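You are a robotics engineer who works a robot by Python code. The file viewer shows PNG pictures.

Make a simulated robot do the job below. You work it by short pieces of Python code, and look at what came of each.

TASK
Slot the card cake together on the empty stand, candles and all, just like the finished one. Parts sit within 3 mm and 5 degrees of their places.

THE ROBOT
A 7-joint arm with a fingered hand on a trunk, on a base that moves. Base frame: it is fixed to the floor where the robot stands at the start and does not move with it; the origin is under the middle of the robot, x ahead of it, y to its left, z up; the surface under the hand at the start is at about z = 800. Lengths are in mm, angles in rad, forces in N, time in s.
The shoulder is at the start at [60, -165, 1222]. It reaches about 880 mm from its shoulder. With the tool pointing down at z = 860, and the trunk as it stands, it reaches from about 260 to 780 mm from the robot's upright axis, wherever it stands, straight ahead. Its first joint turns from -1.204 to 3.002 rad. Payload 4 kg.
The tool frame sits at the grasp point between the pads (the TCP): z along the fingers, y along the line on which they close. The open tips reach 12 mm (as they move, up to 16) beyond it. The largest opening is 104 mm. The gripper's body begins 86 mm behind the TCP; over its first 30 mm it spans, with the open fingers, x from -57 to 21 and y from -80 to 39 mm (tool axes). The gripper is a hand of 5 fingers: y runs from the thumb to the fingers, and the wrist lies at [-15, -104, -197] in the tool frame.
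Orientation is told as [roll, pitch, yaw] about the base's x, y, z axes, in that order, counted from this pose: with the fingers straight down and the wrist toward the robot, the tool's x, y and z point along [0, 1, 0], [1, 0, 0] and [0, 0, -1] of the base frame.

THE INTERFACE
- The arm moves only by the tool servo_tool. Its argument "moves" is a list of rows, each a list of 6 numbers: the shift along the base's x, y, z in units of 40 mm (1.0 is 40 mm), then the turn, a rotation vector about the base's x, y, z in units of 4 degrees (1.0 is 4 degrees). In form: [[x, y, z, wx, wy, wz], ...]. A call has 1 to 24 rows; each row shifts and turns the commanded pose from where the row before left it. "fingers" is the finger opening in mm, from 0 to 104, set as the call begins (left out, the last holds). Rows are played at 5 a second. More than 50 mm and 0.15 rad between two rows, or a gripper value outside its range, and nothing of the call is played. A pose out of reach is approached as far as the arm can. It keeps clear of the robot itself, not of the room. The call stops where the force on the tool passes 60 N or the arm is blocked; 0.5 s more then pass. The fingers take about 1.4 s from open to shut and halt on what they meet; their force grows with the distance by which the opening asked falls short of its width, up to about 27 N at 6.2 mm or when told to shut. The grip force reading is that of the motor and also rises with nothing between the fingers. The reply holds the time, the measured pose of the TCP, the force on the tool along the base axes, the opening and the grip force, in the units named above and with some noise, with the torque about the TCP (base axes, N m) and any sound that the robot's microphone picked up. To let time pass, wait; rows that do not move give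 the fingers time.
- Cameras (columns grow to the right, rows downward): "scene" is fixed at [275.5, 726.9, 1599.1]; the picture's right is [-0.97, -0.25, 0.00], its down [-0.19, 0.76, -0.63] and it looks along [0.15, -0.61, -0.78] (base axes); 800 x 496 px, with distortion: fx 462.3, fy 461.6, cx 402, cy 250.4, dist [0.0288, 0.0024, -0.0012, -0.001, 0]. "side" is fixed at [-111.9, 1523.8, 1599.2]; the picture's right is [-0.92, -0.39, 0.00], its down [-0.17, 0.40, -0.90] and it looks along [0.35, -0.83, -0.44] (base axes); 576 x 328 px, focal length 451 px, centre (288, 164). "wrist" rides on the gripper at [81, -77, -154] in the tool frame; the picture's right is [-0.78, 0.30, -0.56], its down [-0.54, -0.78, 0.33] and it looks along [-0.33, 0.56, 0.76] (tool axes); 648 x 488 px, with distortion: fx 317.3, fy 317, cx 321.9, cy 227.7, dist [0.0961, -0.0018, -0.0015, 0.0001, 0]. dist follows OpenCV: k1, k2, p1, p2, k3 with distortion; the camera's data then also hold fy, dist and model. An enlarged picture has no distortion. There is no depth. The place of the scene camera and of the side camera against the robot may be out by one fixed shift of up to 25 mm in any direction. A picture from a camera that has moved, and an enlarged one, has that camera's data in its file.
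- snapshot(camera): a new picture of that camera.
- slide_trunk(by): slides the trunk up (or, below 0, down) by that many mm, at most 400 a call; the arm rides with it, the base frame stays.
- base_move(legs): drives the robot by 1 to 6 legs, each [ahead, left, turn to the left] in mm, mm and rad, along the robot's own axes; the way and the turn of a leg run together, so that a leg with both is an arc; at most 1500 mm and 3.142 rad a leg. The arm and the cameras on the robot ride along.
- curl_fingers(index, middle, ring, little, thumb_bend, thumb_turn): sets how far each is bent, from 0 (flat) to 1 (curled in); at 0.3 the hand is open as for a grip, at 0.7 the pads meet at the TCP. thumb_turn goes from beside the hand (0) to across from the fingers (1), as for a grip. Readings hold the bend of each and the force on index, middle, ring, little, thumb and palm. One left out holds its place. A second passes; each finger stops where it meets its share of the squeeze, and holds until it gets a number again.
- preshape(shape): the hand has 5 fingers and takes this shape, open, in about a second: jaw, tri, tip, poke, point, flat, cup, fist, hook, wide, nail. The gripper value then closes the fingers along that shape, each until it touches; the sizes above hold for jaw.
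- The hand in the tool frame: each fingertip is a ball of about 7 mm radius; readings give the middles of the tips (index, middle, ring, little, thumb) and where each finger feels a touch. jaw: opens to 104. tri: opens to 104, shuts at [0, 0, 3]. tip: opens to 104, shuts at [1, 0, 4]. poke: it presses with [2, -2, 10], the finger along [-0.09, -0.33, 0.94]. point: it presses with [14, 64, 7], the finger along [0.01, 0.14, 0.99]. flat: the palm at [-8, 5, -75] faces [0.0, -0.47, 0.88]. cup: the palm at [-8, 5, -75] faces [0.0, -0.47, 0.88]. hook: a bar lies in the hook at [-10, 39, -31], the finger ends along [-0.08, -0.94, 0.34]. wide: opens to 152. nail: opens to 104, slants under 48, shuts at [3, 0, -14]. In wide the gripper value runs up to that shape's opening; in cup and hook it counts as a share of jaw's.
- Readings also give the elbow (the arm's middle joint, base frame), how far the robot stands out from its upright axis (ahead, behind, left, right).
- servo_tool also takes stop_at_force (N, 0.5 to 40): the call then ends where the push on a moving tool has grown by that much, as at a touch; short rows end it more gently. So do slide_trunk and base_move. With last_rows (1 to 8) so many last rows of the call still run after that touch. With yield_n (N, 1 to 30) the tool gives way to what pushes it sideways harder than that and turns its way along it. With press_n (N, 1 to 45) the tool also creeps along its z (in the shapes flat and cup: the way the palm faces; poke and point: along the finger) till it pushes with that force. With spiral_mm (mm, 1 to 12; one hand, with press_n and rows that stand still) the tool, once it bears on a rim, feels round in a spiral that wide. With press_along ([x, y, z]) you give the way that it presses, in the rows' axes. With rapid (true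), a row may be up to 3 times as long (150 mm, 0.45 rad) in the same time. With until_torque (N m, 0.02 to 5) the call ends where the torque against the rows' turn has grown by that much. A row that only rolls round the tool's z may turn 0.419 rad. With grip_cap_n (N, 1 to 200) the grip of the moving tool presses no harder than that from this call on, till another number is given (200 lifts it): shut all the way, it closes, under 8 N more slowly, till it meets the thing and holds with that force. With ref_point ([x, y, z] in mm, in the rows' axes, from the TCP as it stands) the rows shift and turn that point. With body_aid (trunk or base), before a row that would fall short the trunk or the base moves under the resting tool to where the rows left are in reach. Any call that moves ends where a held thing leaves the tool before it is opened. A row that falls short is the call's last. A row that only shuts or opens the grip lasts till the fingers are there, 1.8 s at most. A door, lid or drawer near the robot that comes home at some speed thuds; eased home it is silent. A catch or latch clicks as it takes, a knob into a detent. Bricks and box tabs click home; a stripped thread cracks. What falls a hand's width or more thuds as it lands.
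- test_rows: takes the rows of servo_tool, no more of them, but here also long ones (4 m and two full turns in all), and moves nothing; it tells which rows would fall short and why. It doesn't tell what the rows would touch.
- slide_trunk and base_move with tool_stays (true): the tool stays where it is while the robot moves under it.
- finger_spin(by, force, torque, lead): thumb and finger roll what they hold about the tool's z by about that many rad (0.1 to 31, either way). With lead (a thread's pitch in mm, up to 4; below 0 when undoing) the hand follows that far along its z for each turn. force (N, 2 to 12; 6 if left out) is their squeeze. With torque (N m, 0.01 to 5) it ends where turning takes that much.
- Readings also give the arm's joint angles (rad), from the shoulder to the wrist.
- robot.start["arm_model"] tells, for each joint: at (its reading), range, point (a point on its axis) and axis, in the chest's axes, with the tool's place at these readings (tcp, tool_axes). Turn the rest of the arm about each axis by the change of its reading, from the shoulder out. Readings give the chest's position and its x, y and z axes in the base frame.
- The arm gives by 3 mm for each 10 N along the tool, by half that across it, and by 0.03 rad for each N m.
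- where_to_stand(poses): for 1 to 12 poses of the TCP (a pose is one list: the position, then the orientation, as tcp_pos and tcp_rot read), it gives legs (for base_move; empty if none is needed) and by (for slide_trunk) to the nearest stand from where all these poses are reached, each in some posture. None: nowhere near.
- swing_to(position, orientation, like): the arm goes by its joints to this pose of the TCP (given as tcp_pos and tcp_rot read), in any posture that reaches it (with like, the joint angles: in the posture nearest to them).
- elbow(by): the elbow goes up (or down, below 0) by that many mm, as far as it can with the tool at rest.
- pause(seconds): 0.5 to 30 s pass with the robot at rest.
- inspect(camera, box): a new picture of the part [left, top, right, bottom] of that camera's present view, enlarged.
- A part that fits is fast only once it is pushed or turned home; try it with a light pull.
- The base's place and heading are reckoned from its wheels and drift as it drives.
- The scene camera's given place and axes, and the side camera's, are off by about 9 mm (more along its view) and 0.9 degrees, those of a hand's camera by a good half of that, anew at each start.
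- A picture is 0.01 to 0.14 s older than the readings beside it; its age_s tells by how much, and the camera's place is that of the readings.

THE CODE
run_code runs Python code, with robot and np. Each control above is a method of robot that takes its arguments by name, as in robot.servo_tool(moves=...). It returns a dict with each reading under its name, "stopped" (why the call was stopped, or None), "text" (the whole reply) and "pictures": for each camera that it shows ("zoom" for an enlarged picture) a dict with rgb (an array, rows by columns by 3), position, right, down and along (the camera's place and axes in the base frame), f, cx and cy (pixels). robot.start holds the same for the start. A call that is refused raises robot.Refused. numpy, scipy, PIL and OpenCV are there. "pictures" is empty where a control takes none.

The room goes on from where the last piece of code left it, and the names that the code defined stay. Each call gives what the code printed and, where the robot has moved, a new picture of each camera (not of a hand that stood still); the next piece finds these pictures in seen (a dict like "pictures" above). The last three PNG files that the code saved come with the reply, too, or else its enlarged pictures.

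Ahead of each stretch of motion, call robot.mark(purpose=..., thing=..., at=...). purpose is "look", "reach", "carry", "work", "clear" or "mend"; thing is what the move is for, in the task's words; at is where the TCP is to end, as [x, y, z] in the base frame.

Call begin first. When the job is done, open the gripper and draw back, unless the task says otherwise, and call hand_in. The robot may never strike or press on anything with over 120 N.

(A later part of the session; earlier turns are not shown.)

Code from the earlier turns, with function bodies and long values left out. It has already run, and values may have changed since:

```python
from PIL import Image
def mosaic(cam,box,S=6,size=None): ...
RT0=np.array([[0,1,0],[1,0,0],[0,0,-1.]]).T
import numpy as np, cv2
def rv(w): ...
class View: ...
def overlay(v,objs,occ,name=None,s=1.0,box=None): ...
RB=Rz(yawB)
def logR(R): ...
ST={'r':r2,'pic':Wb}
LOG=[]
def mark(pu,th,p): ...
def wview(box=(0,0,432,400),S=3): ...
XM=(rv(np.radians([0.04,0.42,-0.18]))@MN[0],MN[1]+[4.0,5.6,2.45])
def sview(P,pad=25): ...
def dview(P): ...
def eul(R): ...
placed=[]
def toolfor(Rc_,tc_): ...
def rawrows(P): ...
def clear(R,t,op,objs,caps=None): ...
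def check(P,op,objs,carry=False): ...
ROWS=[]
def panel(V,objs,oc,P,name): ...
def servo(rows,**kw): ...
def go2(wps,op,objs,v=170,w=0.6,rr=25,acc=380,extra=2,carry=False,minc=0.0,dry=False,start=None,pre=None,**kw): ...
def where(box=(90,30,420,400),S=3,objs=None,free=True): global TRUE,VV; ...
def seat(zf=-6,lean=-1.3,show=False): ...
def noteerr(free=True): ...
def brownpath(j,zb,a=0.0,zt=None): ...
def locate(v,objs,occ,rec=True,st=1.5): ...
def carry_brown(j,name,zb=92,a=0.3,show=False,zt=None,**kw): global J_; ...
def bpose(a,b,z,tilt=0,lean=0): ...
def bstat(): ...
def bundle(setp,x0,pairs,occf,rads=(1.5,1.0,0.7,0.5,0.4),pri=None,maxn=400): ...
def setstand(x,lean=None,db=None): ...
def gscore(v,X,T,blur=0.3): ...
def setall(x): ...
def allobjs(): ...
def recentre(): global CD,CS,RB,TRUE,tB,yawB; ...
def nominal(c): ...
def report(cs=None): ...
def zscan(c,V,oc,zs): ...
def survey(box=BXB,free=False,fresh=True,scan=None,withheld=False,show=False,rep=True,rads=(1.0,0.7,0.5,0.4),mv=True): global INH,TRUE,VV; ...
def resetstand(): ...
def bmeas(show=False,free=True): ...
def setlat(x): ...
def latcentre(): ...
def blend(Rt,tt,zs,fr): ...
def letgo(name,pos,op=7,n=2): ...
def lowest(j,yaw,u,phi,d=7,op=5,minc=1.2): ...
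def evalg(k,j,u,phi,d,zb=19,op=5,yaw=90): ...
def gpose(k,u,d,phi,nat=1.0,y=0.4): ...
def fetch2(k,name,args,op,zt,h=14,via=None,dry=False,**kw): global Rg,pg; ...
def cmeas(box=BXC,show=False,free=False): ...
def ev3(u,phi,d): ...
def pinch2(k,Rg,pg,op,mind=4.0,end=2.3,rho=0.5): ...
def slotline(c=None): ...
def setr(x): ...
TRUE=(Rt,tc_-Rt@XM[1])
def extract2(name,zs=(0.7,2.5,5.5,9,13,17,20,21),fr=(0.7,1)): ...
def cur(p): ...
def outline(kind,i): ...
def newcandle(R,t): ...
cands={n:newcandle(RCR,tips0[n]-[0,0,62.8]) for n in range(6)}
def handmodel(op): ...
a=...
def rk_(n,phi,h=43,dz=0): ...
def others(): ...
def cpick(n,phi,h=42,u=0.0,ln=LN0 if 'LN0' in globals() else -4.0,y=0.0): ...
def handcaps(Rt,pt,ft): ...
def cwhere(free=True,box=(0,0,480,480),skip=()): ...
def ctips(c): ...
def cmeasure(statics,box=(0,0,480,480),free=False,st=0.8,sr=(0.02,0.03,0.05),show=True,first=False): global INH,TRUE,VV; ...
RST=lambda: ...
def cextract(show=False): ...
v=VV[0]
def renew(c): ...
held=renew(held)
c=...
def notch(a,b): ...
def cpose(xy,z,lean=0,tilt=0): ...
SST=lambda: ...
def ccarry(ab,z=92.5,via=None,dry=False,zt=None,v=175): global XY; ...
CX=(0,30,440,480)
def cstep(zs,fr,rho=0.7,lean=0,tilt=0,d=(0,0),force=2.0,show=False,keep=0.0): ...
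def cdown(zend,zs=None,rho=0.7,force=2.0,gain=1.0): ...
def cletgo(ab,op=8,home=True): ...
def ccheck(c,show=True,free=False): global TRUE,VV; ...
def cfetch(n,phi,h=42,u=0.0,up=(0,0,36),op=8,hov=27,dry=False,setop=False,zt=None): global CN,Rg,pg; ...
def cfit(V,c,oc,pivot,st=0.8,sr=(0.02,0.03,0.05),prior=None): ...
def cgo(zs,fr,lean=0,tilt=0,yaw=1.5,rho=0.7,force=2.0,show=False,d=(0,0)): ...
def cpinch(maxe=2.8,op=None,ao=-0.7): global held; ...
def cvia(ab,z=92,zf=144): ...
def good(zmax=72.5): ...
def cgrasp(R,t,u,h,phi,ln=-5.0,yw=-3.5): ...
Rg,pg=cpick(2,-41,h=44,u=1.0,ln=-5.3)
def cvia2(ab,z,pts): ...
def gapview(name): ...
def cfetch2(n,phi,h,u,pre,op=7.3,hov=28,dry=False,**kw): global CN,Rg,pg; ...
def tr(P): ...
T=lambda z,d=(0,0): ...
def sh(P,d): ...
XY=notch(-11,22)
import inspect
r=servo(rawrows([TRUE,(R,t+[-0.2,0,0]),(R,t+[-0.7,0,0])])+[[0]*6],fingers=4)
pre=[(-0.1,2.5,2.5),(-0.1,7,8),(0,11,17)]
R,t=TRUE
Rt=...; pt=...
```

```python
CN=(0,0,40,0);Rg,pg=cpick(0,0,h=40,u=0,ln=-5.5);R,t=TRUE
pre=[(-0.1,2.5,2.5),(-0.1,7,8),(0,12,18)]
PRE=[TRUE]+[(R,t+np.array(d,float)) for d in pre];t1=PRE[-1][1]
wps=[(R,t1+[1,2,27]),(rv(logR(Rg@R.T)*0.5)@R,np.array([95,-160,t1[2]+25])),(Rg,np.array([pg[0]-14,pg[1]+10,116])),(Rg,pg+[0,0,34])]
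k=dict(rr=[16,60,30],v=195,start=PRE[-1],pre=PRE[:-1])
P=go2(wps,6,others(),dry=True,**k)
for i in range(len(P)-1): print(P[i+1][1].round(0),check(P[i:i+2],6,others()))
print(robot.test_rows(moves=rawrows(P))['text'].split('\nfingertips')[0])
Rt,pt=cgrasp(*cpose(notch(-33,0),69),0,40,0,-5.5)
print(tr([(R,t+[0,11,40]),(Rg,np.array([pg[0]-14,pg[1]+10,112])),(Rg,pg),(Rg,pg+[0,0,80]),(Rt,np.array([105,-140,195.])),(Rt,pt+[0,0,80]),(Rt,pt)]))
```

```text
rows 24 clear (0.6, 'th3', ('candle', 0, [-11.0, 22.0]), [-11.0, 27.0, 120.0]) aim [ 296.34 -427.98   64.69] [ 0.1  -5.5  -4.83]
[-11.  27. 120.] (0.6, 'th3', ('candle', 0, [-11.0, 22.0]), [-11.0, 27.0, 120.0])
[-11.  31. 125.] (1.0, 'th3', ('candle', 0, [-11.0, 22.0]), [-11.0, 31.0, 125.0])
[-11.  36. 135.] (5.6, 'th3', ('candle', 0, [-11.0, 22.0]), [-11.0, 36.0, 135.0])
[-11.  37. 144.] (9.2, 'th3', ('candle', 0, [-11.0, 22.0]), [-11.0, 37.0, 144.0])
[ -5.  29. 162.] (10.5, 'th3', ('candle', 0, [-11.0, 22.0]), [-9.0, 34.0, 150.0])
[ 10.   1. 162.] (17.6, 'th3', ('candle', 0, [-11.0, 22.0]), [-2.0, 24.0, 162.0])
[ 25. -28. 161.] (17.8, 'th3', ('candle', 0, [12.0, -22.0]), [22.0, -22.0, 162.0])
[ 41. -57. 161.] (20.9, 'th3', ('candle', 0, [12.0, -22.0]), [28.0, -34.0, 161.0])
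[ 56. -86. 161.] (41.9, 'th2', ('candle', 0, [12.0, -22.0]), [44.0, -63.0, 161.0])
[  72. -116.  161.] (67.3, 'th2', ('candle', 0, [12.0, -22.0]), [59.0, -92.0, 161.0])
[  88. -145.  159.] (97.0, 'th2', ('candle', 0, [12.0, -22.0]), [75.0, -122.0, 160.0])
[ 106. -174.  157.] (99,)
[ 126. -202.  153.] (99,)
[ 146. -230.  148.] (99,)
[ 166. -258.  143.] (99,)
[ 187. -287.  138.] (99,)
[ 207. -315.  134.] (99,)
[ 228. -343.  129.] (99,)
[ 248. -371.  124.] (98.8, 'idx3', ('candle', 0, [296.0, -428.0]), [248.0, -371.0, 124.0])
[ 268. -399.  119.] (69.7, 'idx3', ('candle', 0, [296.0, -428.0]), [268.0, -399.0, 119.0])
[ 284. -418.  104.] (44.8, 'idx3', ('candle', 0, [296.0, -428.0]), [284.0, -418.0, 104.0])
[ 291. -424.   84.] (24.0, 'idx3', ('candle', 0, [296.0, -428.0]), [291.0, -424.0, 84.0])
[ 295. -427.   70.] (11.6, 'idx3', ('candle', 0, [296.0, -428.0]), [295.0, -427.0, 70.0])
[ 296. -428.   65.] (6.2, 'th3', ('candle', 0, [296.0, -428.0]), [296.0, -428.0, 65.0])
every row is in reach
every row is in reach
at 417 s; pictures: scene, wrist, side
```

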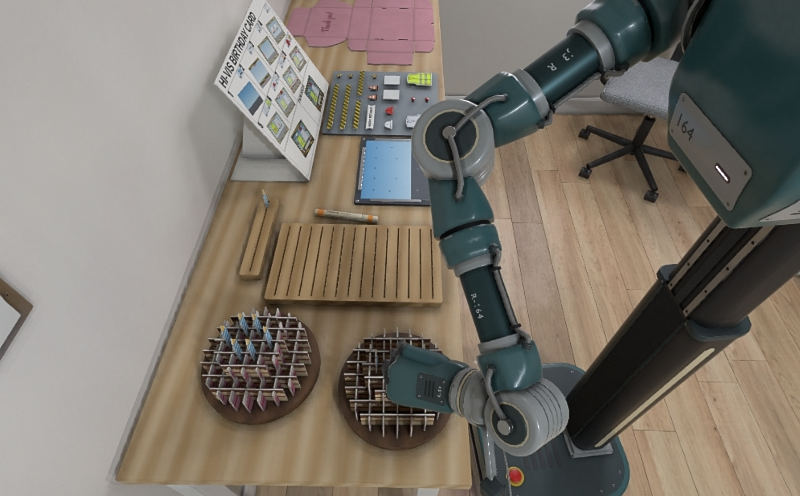

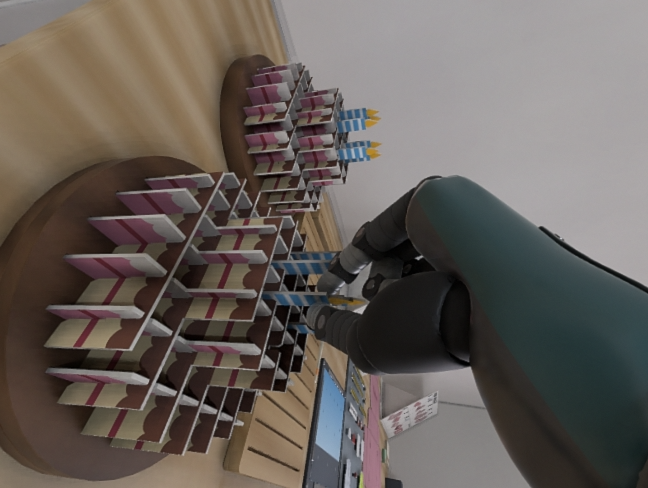

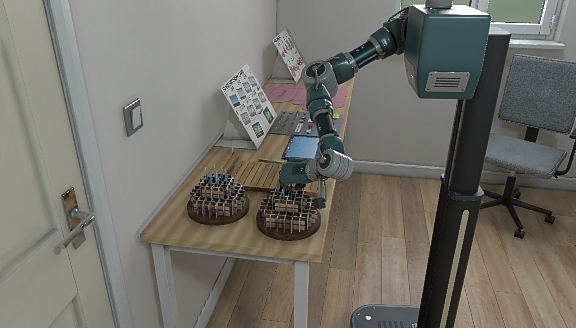

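```python
CN=(0,-4,40,0);Rg,pg=cpick(0,-4,h=40,u=0,ln=-5.5);R,t=TRUE
wps=[(R,t1+[1,2,27]),(rv(logR(Rg@R.T)*0.5)@R,np.array([95,-160,t1[2]+25])),(Rg,np.array([pg[0]-14,pg[1]+10,116])),(Rg,pg+[0,0,34])]
mark('reach','candle',pg)
r=go2(wps,6,others(),minc=0.3,**k)
cwhere();print('err',TRUE[1]-pg-[0,0,34],eul(TRUE[0]@Rg.T),r['fingertips'][0],r['fingertips'][4])
```

```text
rows 23 clear (0.6, 'th3', ('candle', 0, [-11.0, 22.0]), [-11.0, 27.0, 120.0]) aim [ 296.34 -427.74   64.72] [-3.89 -5.57 -4.63]
tcpW [ 296.5  -427.31   64.96] rot [-4.31 -5.26 -4.56] F [ 0.58  0.27 -0.6 ] T [-0.01  0.    0.  ] w 3.8 gf 0.1 stop None t 422.9
cam shift [1.91 1.34 0.51] [-0.    0.29 -0.03] inl 0.91 532 sig [0.41 0.54 0.25]
true [ 297.67 -426.02   65.1 ] [-4.33 -4.97 -4.58]
n [ 1.33  1.72  0.38 -0.41  0.62  0.02] 0.33
err [1.33 1.72 0.38] [-0.41  0.62  0.02] [0.6, 8.5, 3.8] [0.1, -10.3, 3.6]
at 423 s; pictures: scene, wrist, side, t0.png
```

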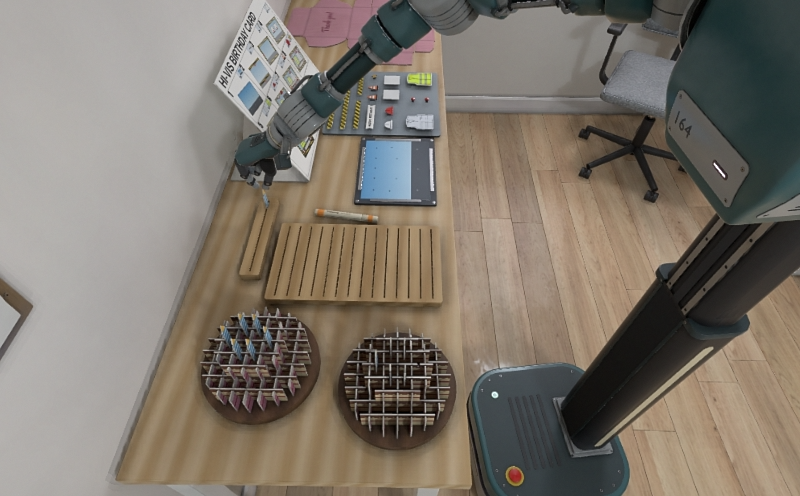

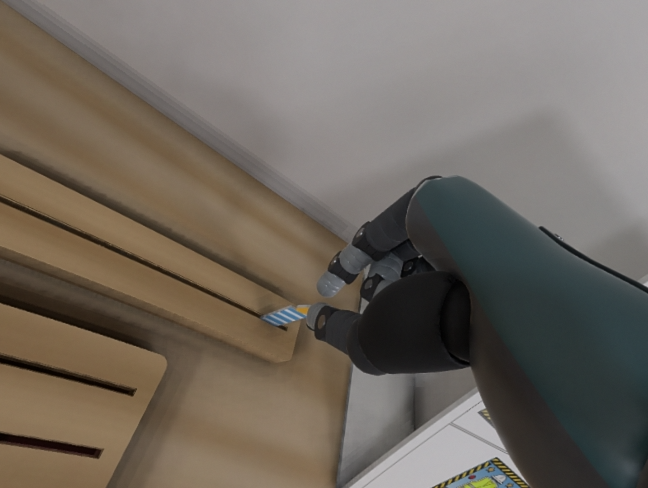

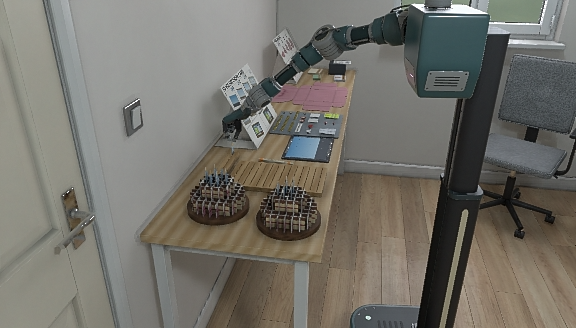

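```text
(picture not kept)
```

```python
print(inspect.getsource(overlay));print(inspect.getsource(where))
c=cands[0];print(ctips(c))
a=robot.inspect(camera='side',box=[190,50,330,170])['pictures']['zoom']['rgb']
Image.fromarray(a).save('bd_side1.png')
a=robot.inspect(camera='side',box=[250,165,330,235])['pictures']['zoom']['rgb']
Image.fromarray(a).save('cake_side1.png')
v=wview((0,0,480,480),3);v.R=TRUE[0]@XM[0];v.t=TRUE[0]@XM[1]+TRUE[1]
vz=View(mosaic('wrist',[240,270,360,360],S=6),v.R.copy(),v.t.copy())
P=np.vstack(c.lines())
panel([vz,sview(P),dview(P)],[c],others()+[handcaps(*TRUE,ST['r']['fingertips'])],P,'lastc1.png')
```

```text
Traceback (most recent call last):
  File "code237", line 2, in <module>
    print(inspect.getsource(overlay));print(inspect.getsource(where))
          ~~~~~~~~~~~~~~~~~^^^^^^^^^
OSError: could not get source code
at 423 s; pictures: none, as the robot has not moved
```

```python
c=cands[0];print(ctips(c))
a=robot.inspect(camera='side',box=[190,50,330,170])['pictures']['zoom']['rgb']
Image.fromarray(a).save('bd_side1.png')
a=robot.inspect(camera='side',box=[250,165,330,235])['pictures']['zoom']['rgb']
Image.fromarray(a).save('cake_side1.png')
vz=View(mosaic('wrist',[240,270,360,360],S=6),TRUE[0]@XM[0],TRUE[0]@XM[1]+TRUE[1])
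P=np.vstack(c.lines())
panel([vz,sview(P),dview(P)],[c],others()+[handcaps(*TRUE,ST['r']['fingertips'])],P,'lastc1.png')
```

```text
[[10.06  1.46 74.79]
 [-8.68  1.95 73.29]
 [ 1.16  1.75 74.38]]
at 423 s; pictures: bd_side1.png, cake_side1.png, lastc1.png
```

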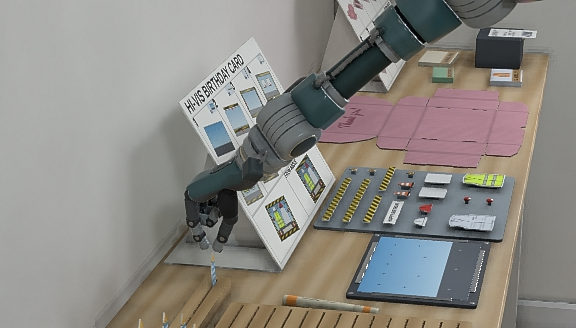

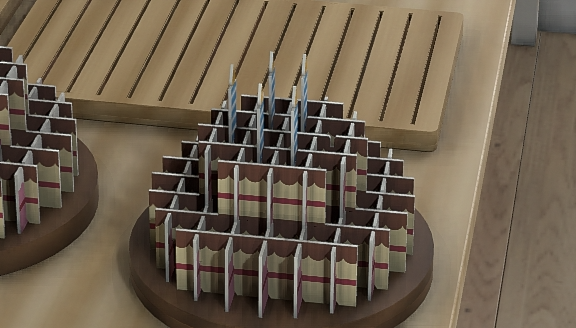

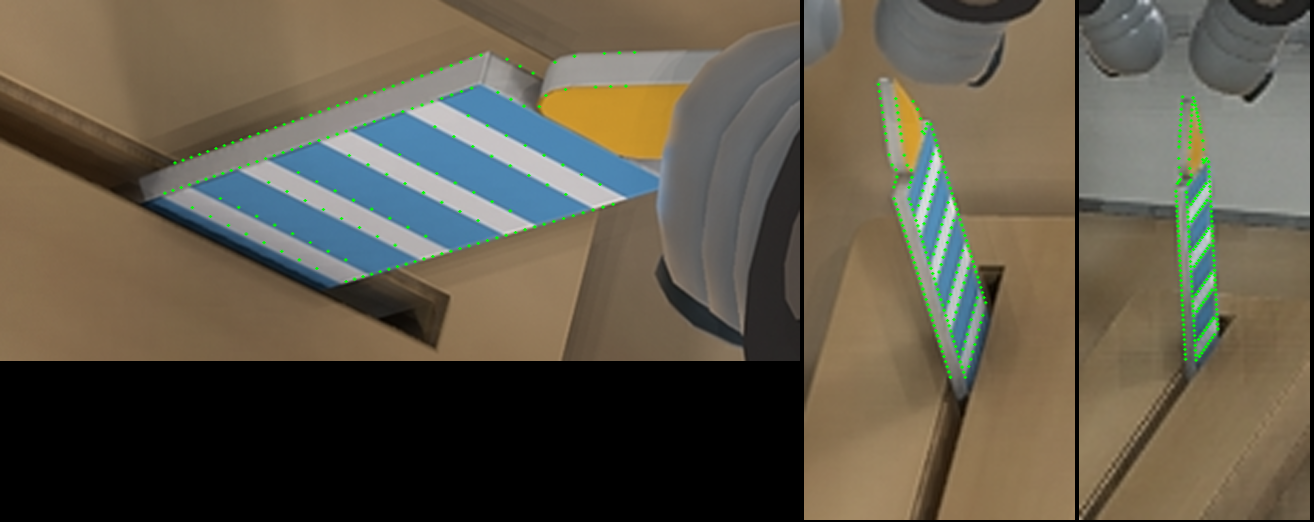

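```python
ok=cpinch(op=8);print(ok)
```

```text
step [ -2.03  -1.72 -34.38] [ 0.41 -0.62 -0.02]
tcpW [ 294.91 -431.03   30.03] rot [-3.95 -5.43 -4.6 ] F [ 0.22 -0.36 -1.3 ] T [0.01 0.01 0.01] w 7.0 gf 0.1 stop None t 425.1
cam shift [0.57 0.51 0.83] [0.2  0.21 0.04] inl 0.9 504 sig [0.32 0.68 0.25]
true [ 295.05 -429.98   30.23] [-3.75 -5.21 -4.56]
n [-0.16 -1.66 -0.36  0.01  0.56  0.07] 0.0
err [-1.3  -2.23 -0.49] [ 10.83  -1.86  39.5  -13.19  -2.3   39.01  -1.26  -2.26  39.51]
tcpW [ 295.82 -428.66   31.14] rot [-3.95 -5.35 -4.56] F [ 0.51 -0.02 -0.8 ] T [0.   0.01 0.  ] w 0.0 gf 5.2 stop None t 427.1
[1.3, 7.2, 4.1] [-0.3, -6.4, 3.6] [5.2, 0.1, 0.1, 0.0, 5.0, 0.0]
cam shift [-0.7   0.68 -0.32] [ 0.16 -0.01 -0.  ] inl 0.91 320 sig [0.66 0.87 0.43]
n [-0.58 -1.07 -0.33 -0.03  0.43  0.07] 0.0
fit 0.9 [(125, 132, 0.031), (142, 149, 0.046), (133, 162, 0.155)] sig [0.13 0.25 0.22] [0.33 0.16 0.52]
candle [ 296.27 -427.55  -12.23] [-0.43 -0.52  0.72] slot top [ 296.19 -427.49   -4.03] in hand [ 4.78  3.41 -5.29] tips [ 6.85  0.03 39.26 -6.83 -0.31 38.68 -0.83 -0.14 39.35] true [ 295.14 -427.6    30.55]
True
at 427 s; pictures: scene, wrist, side, t1.png, t0.png
```

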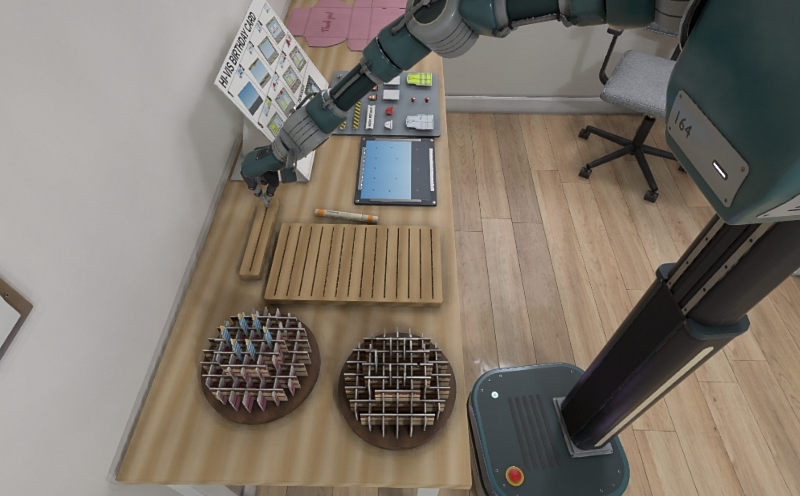

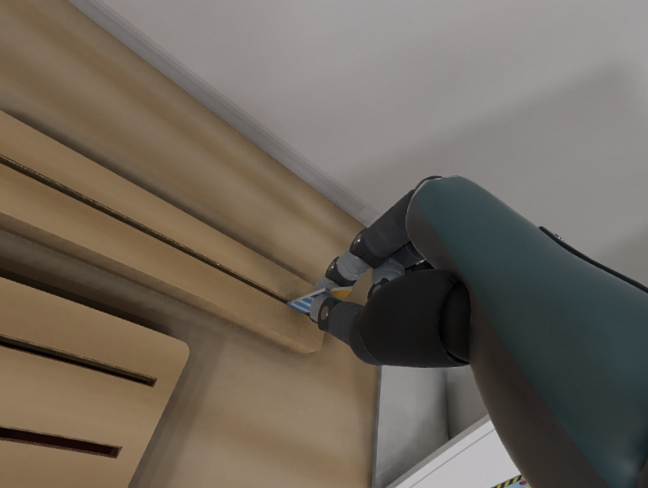

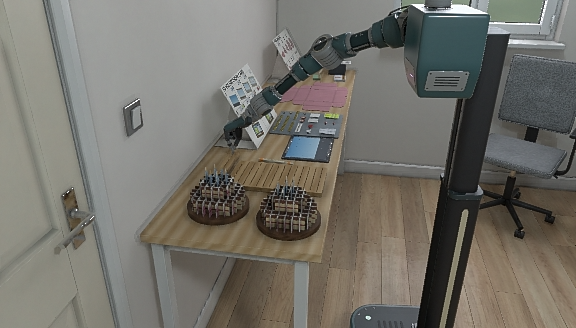

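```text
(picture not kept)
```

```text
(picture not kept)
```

```python
ok=cextract();print(ok)
if ok:
    via=cvia((-33,0),94,146)
    Rt,pt=toolfor(*cpose(notch(-33,0),94));R,t=TRUE
    wps=[(R,t+[0,0,62])]+via+[(Rt,pt)]
    P=go2(wps,0,others(),rr=[25,60,10],carry=True,v=175,acc=320,dry=True)
    for i in range(len(P)-1): print(P[i+1][1].round(0),check(P[i:i+2],0,others(),True))
    print(tr(wps+[(Rt,pt-[0,0,25])]))
```

```text
tcpW [ 296.44 -428.51   51.05] rot [-3.82 -5.4  -4.61] F [ 0.82 -0.   -0.1 ] T [-0.01 -0.03  0.02] w 0.0 gf 4.5 stop None t 428.8
[5.3, 0.1, 0.0, 0.0, 5.2, 0.1] [1.3, 7.2, 4.1] [-0.3, -6.4, 3.6]
cam shift [-0.44  0.13 -0.67] [-0.14 -0.   -0.07] inl 0.94 343 sig [0.8  0.54 0.44]
n [-0.06 -2.29  0.74 -0.2   0.38 -0.04] 0.0
fit 0.89 [(194, 195, 0.026), (196, 214, 0.069), (178, 228, 0.233)] sig [0.09 0.14 0.2 ] [0.2  0.13 0.31]
candle [ 296.39 -429.41    7.31] [-0.85  0.78  1.44] slot top [ 296.5  -429.29   15.5 ] in hand [ 6.1   3.15 -6.17] tips [ 6.6   0.27 39.97 -7.08  0.13 39.06 -1.09  0.22 39.88] true [ 295.89 -428.81   50.63]
True
rows 23 clear (8.4, 'card', ('brown', 0, [-0.0, 0.0]), [-34.0, 0.0, 137.0]) aim [-34.24   0.25 137.32] [-3.17 -6.1  -6.47]
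[ 296. -429.   59.] (99,)
[ 296. -429.   78.] (99,)
[ 293. -424.  108.] (99,)
[ 276. -399.  121.] (99,)
[ 258. -371.  129.] (99,)
[ 240. -344.  136.] (99,)
[ 222. -317.  144.] (99,)
[ 204. -289.  152.] (99,)
[ 186. -262.  159.] (99,)
[ 168. -235.  167.] (99,)
[ 150. -207.  174.] (99,)
[ 131. -180.  182.] (99,)
[ 112. -153.  188.] (99,)
[  91. -127.  191.] (99,)
[  68. -102.  193.] (92.9, 'card', ('candle', 0, [12.0, -22.0]), [68.0, -102.0, 193.0])
[ 45. -78. 192.] (61.6, 'card', ('candle', 0, [12.0, -22.0]), [45.0, -78.0, 192.0])
[ 22. -54. 192.] (31.7, 'card', ('candle', 0, [12.0, -22.0]), [22.0, -54.0, 192.0])
[ -2. -30. 192.] (17.1, 'card', ('candle', 0, [-11.0, -22.0]), [-2.0, -30.0, 192.0])
[-25.  -7. 191.] (14.9, 'card', ('candle', 0, [-11.0, -22.0]), [-15.0, -16.0, 192.0])
[-34.   2. 174.] (20.1, 'card', ('candle', 0, [-11.0, -22.0]), [-28.0, -4.0, 186.0])
[-34.   1. 155.] (20.8, 'card', ('candle', 0, [-11.0, 22.0]), [-34.0, 1.0, 161.0])
[-34.   0. 142.] (13.1, 'card', ('brown', 0, [-0.0, 0.0]), [-34.0, 0.0, 142.0])
[-34.   0. 137.] (8.4, 'card', ('brown', 0, [-0.0, 0.0]), [-34.0, 0.0, 137.0])
every row is in reach
at 429 s; pictures: scene, wrist, side, t1.png
```

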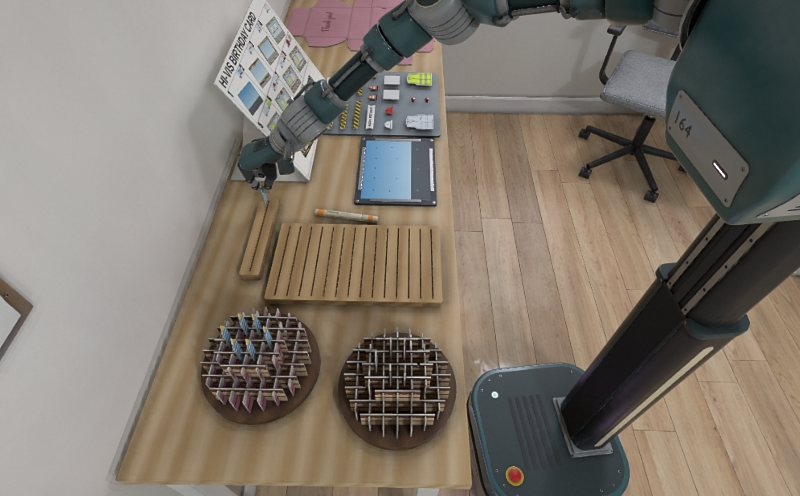

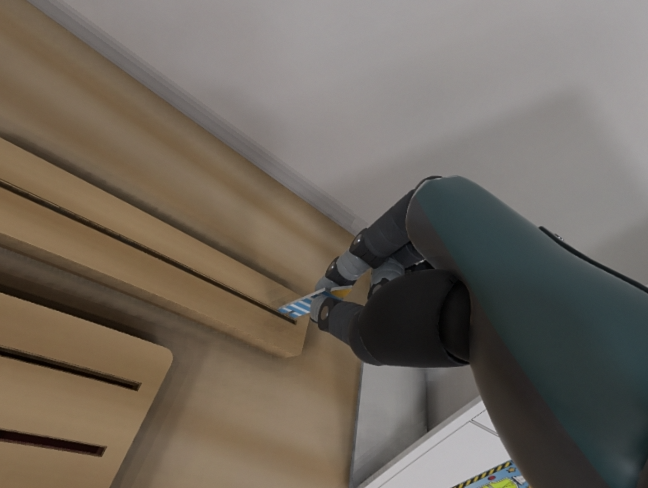

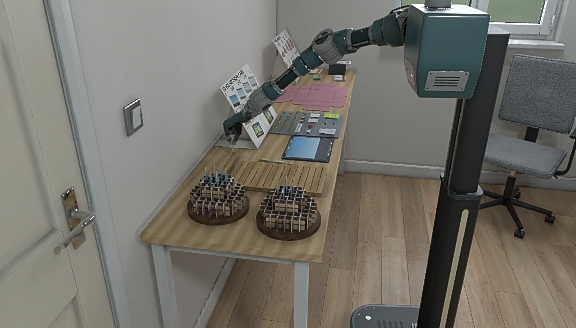

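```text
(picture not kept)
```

```python
f=ccarry((-33,0),94,via=via)
print('off',held.t[:2]-XY,ST['r']['stopped'])
```

```text
rows 23 clear (8.4, 'card', ('brown', 0, [-0.0, 0.0]), [-34.0, 0.0, 137.0]) aim [-34.24   0.25 137.32] [-3.17 -6.1  -6.47]
tcpW [-34.56  -2.54 137.69] rot [-2.93 -5.97 -6.51] F [-0.46 -0.19 -0.2 ] T [0.02 0.01 0.  ] w 0.0 gf 5.0 stop None t 434.4
[5.1, 0.0, 0.0, 0.0, 5.0, 0.0] [-33.16   0.27]
cam shift [ 0.98  1.84 -0.91] [-0.09  0.12  0.06] inl 0.82 5947 sig [0.04 0.06 0.07]
n [ 0.48 -1.09 -0.54  0.15  0.23  0.03] 0.25
fit 0.85 [(187, 203, 0.023), (156, 184, 0.043), (151, 192, 0.161)] sig [0.05 0.09 0.12] [0.16 0.07 0.29]
candle [-33.11   0.28  93.5 ] [ 0.5  -0.36 -1.02] slot top [-33.16   0.2  101.7 ] in hand [ 5.55  3.5  -5.38] tips [ 5.81 -0.77 39.04 -6.4  -0.69 39.09 -0.4  -0.53 39.85] true [-33.76  -0.83 136.77]
off [0.05 0.01] None
at 434 s; pictures: scene, wrist, side, cm168.png
```

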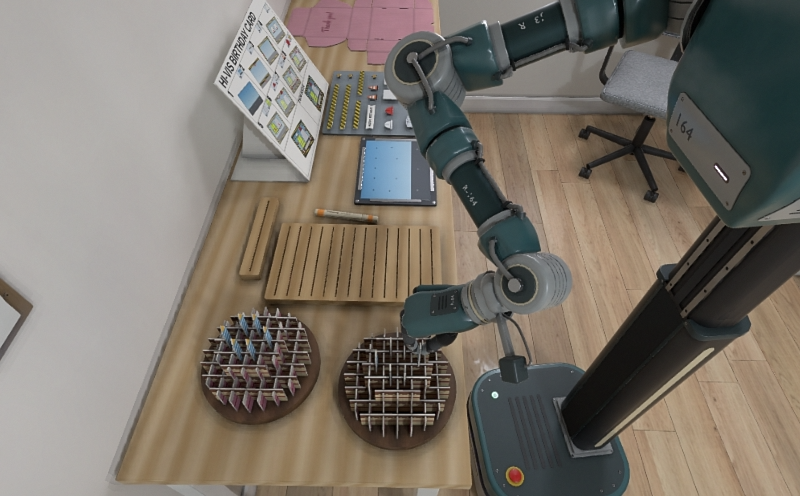

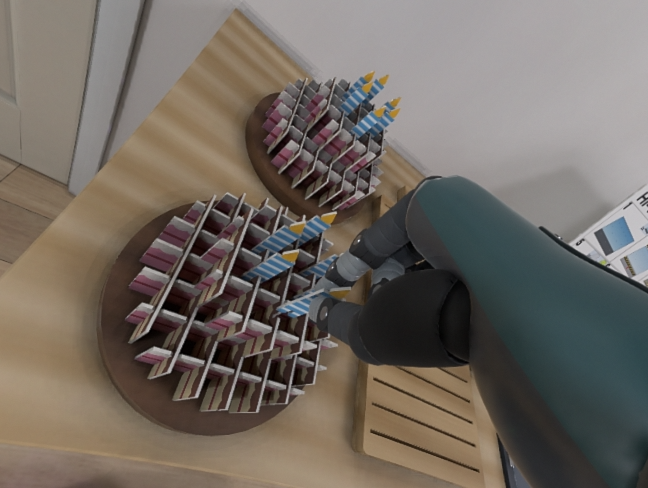

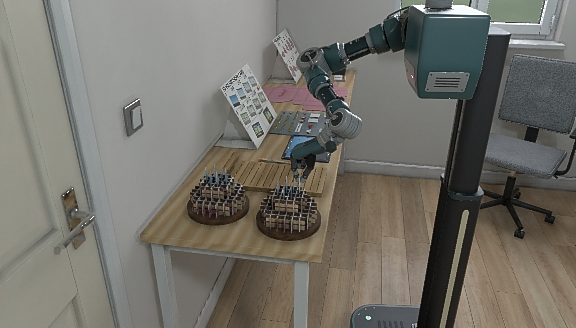

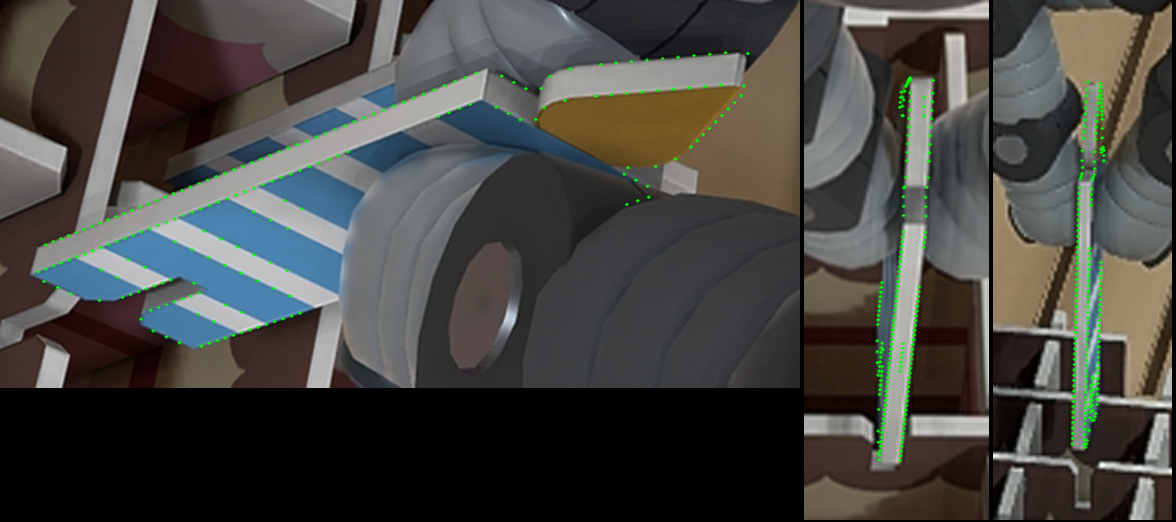

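```python
mark('carry','candle',TRUE[1]-[0,0,24])
f=cgo([91,87.5,84,81],[0.6,1],lean=0,tilt=0,yaw=0,rho=0.8,show=True)
print(ST['r']['stopped'])
```

```text
total [  0.24   0.36 -12.49] [-0.5   0.36  1.02]
tcpW [-34.87  -2.1  124.11] rot [-3.64 -5.9  -5.67] F [ 0.05 -0.22  0.  ] T [-0.01  0.05  0.  ] w 0.0 gf 5.1 stop None t 435.6
[5.2, 0.0, 0.1, 0.0, 5.1, 0.1] [0.8, 5.7, 4.8] [-0.3, -6.4, 3.6]
cam shift [0.14 1.45 0.9 ] [-0.05  0.09 -0.03] inl 0.83 5619 sig [0.04 0.06 0.07]
n [-1.19 -0.97  0.35 -0.1  -0.12 -0.3 ] 0.0
fit 0.89 [(181, 197, 0.024), (145, 165, 0.048), (156, 180, 0.143)] sig [0.05 0.09 0.13] [0.17 0.08 0.29]
candle [-34.45   0.05  81.72] [ 0.13 -0.27 -0.31] slot top [-34.49   0.03  89.92] in hand [ 5.56  3.82 -5.38] tips [ 5.83 -0.82 39.01 -6.38 -0.73 39.06 -0.38 -0.56 39.81] true [-35.    -0.8  124.97]
off foot [-1.29 -0.21] slot [-1.33 -0.23]
None
at 436 s; pictures: scene, wrist, side, cm169.png
```

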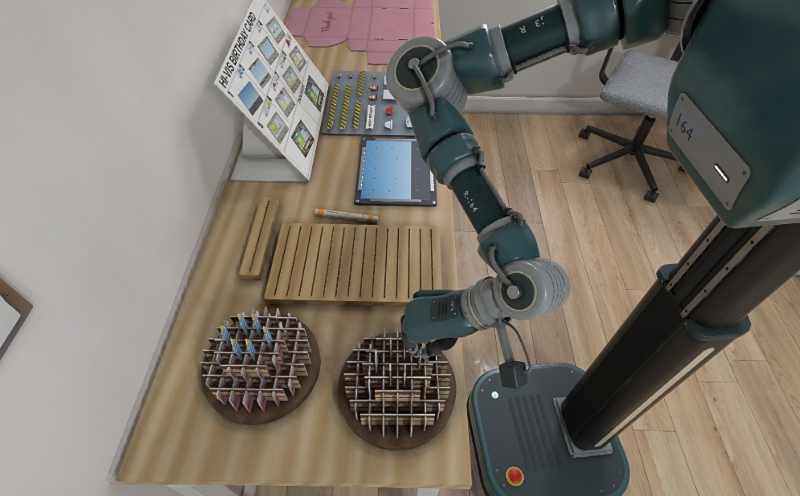

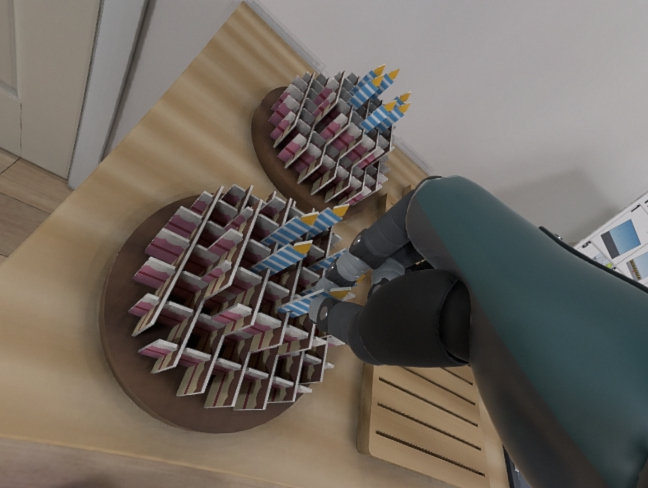

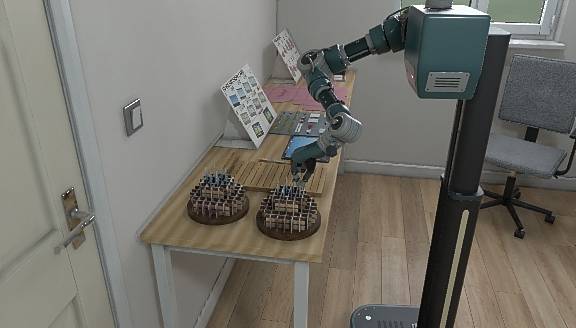

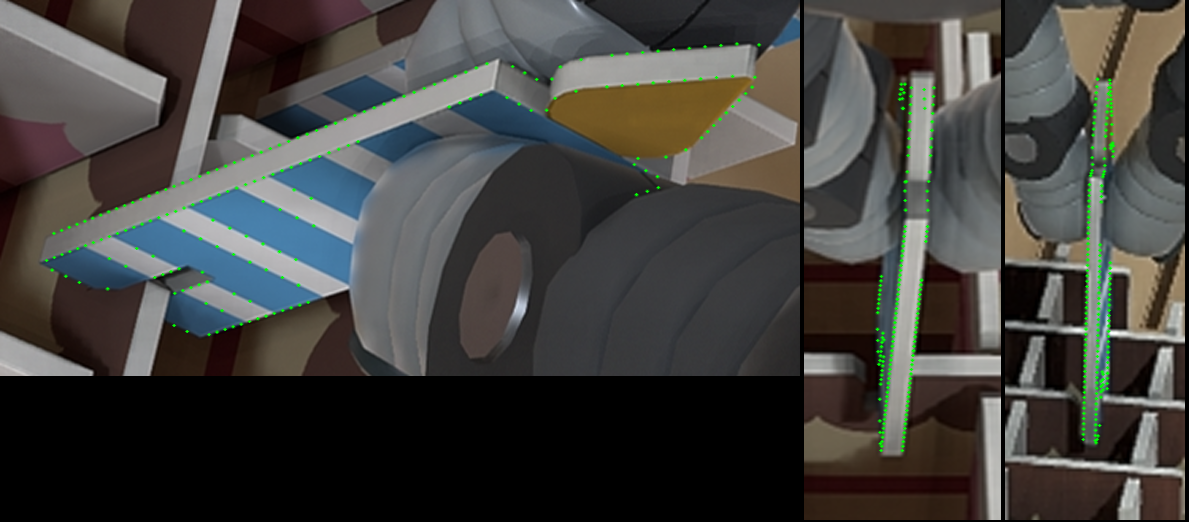

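```python
f=cgo([81,79,76.5,74,71.5,69.8],[0.8,1],lean=0,tilt=0,yaw=0,rho=0.9,show=True)
print(good(),ST['r']['stopped'])
```

```text
total [  1.5    0.31 -11.91] [-0.13  0.27  0.31]
tcpW [-31.04  -0.62 119.82] rot [-3.5  -5.81 -5.08] F [-0.41  0.41  0.6 ] T [0.01 0.01 0.02] w 0.0 gf 4.7 stop stopped in row 5: the force on the tool changed by as much as was asked; the commanded pose now lies on the row's line, as far along as the tool got t 437.2
[5.3, 0.1, 0.0, 0.0, 5.3, 0.0] [0.8, 5.7, 4.8] [-0.3, -6.4, 3.6]
cam shift [-0.52  1.51  0.03] [-0.11  0.07 -0.11] inl 0.8 5554 sig [0.04 0.06 0.07]
n [ 0.49  0.05  7.19  0.09 -0.29 -0.07] 1.0
fit 0.89 [(184, 199, 0.02), (137, 150, 0.045), (151, 180, 0.147)] sig [0.06 0.09 0.13] [0.16 0.08 0.31]
candle [-31.36   0.81  77.03] [-0.59 -0.32  0.09] slot top [-31.41   0.89  85.23] in hand [ 5.39  3.05 -5.29] tips [ 5.83 -0.78 38.65 -6.38 -0.72 38.73 -0.38 -0.55 39.47] true [-31.94   0.46 119.95]
off foot [1.8  0.53] slot [1.75 0.63]
False stopped in row 5: the force on the tool changed by as much as was asked; the commanded pose now lies on the row's line, as far along as the tool got
at 437 s; pictures: scene, wrist, side, cm170.png
```

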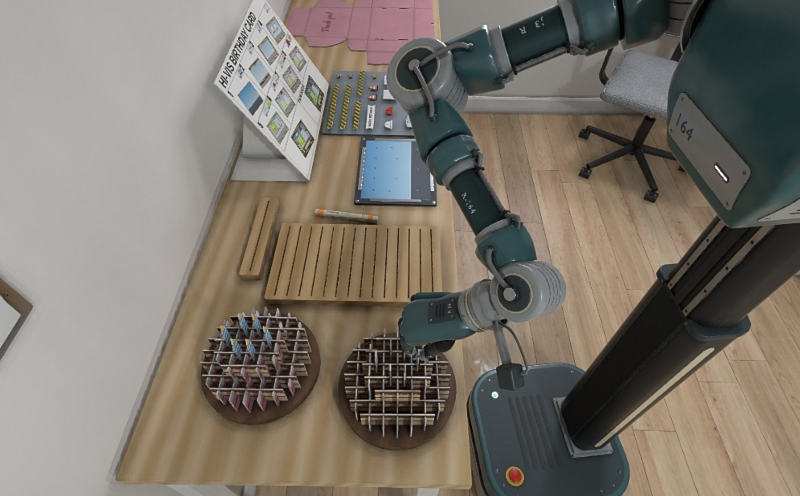

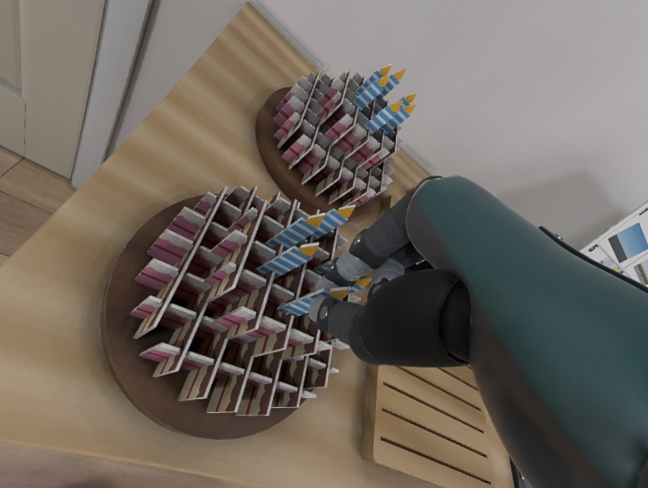

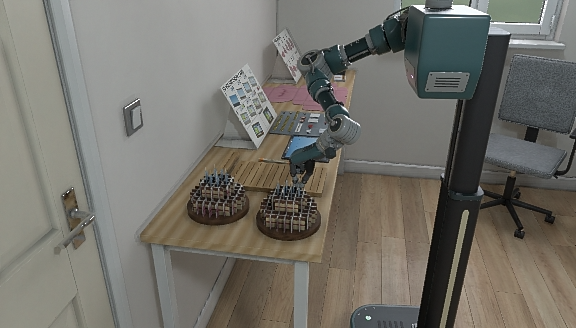

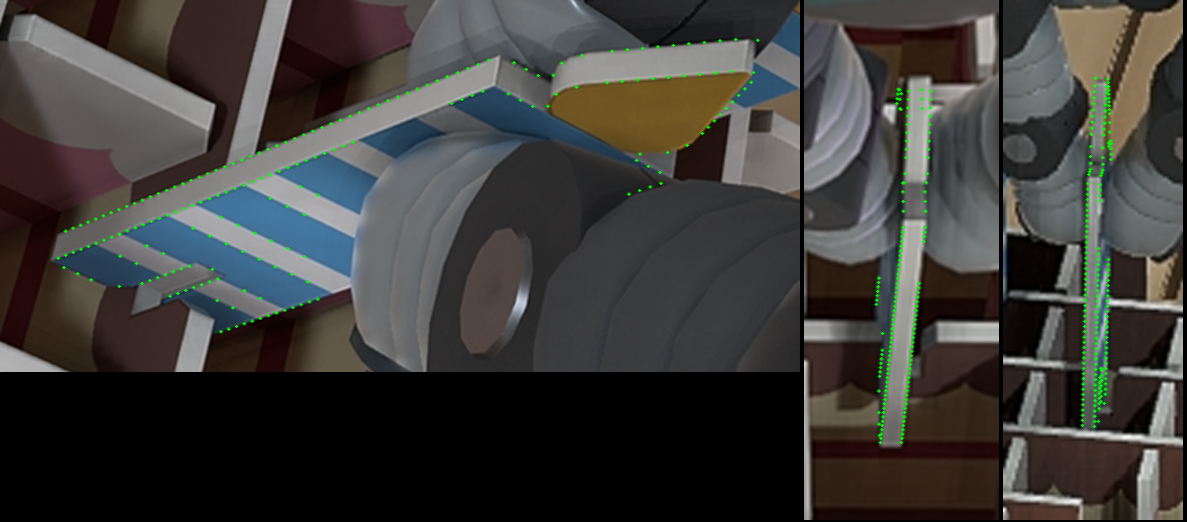

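```python
R,t=TRUE
mark('mend','candle',t+[-1.8,-0.5,-7.5])
P=[TRUE]+[(R,t+np.array(d)) for d in [(-0.6,-0.1,0.3),(-1.3,-0.3,0.2),(-1.3,-0.3,-0.6),(-1.3,-0.3,-2.2),(-1.3,-0.3,-4.2),(-1.3,-0.3,-6.2)]]
r=servo(rawrows(P),stop_at_force=2.0);print(r['finger forces'])
f=cmeasure(SST(),box=CX,show=True);print('off foot',(held.R@[0,0,-1]+held.t)[:2]-XY,'slot',(held.R@[0,0,8]+held.t)[:2]-XY,good())
```

```text
tcpW [-34.52  -0.85 118.14] rot [-3.62 -5.84 -5.15] F [ 0.36 -0.19  0.5 ] T [ 0.01 -0.    0.01] w 0.0 gf 5.0 stop stopped in row 5: the force on the tool changed by as much as was asked; the commanded pose now lies on the row's line, as far along as the tool got t 438.8
[5.1, 0.0, 0.0, 0.0, 5.2, 0.1]
cam shift [1.12 0.67 0.59] [-0.    0.1  -0.05] inl 0.82 5480 sig [0.03 0.06 0.07]
n [-0.5  -0.39  4.85 -0.    0.01 -0.01] 1.0
fit 0.92 [(177, 190, 0.027), (141, 148, 0.037), (146, 169, 0.106)] sig [0.05 0.09 0.13] [0.16 0.08 0.3 ]
candle [-32.52   0.36  75.82] [-0.3  -1.41 -0.1 ] slot top [-32.72   0.4   84.02] in hand [ 4.31  3.39 -5.06] tips [ 5.92 -0.82 38.41 -6.29 -0.8  38.72 -0.28 -0.61 39.35] true [-33.74  -0.25 118.59]
off foot [0.66 0.09] slot [0.44 0.14] False
at 439 s; pictures: scene, wrist, side, cm171.png
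```

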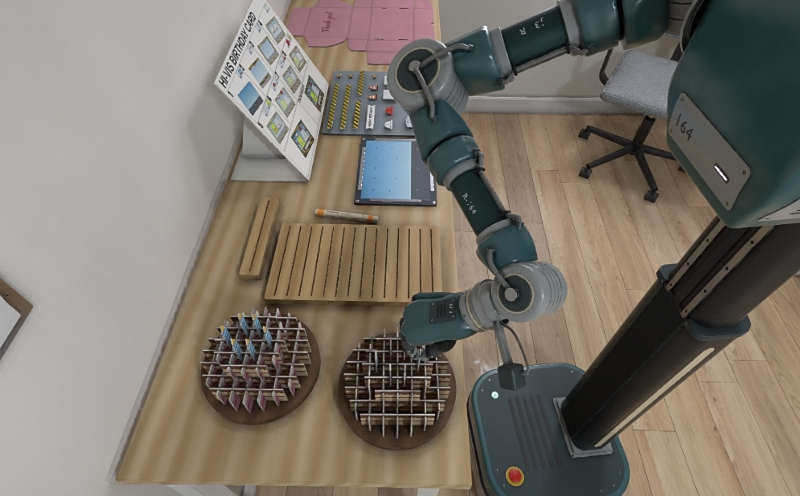

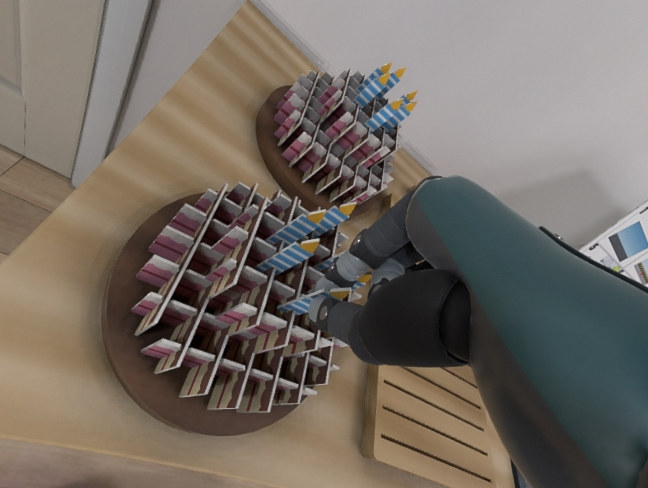

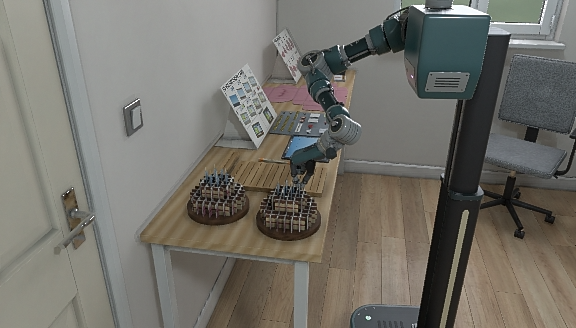

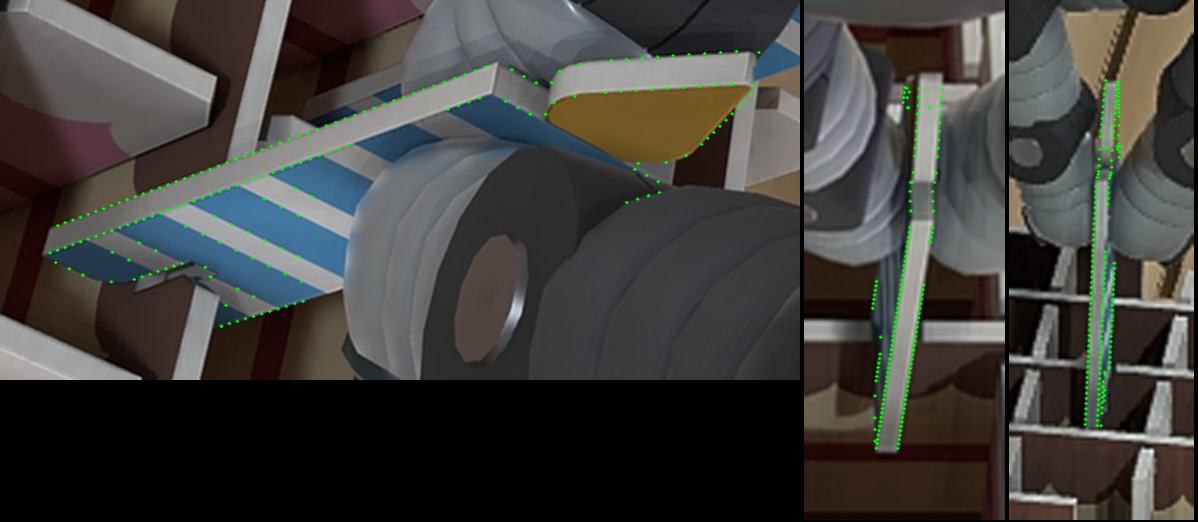

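```python
w=mosaic('wrist',[275,285,325,325],S=12)['rgb']
P=np.array([[XY[0]-7,XY[1]-7,70],[XY[0]+7,XY[1]+7,92],[XY[0]-7,XY[1]+7,70],[XY[0]+7,XY[1]-7,92]])
s=sview(P).p['rgb'];d=dview(P).p['rgb']
print(w.shape,s.shape,d.shape)
H=600
ims=[np.asarray(Image.fromarray(x).resize((int(x.shape[1]*H/x.shape[0]),H),Image.LANCZOS)) for x in (w,s,d)]
Image.fromarray(np.hstack(ims)).save('notch6.png')
b=[c for c in placed if c.kind=='brown' and c.pos==0][0]
print(b.t,eul(b.R))
r=robot.pause(seconds=0.5);print(RB.T@np.array(r['contact_force']),r['ft_torque'])
```

```text
(488, 648, 3) (499, 800, 3) (328, 576, 3)
[-0.22  0.11 -0.24] [ 0.1  -0.03 89.53]
[1.14 0.85 0.2 ] [-0.01, 0.04, 0.0]
at 439 s; pictures: scene, wrist, side
```

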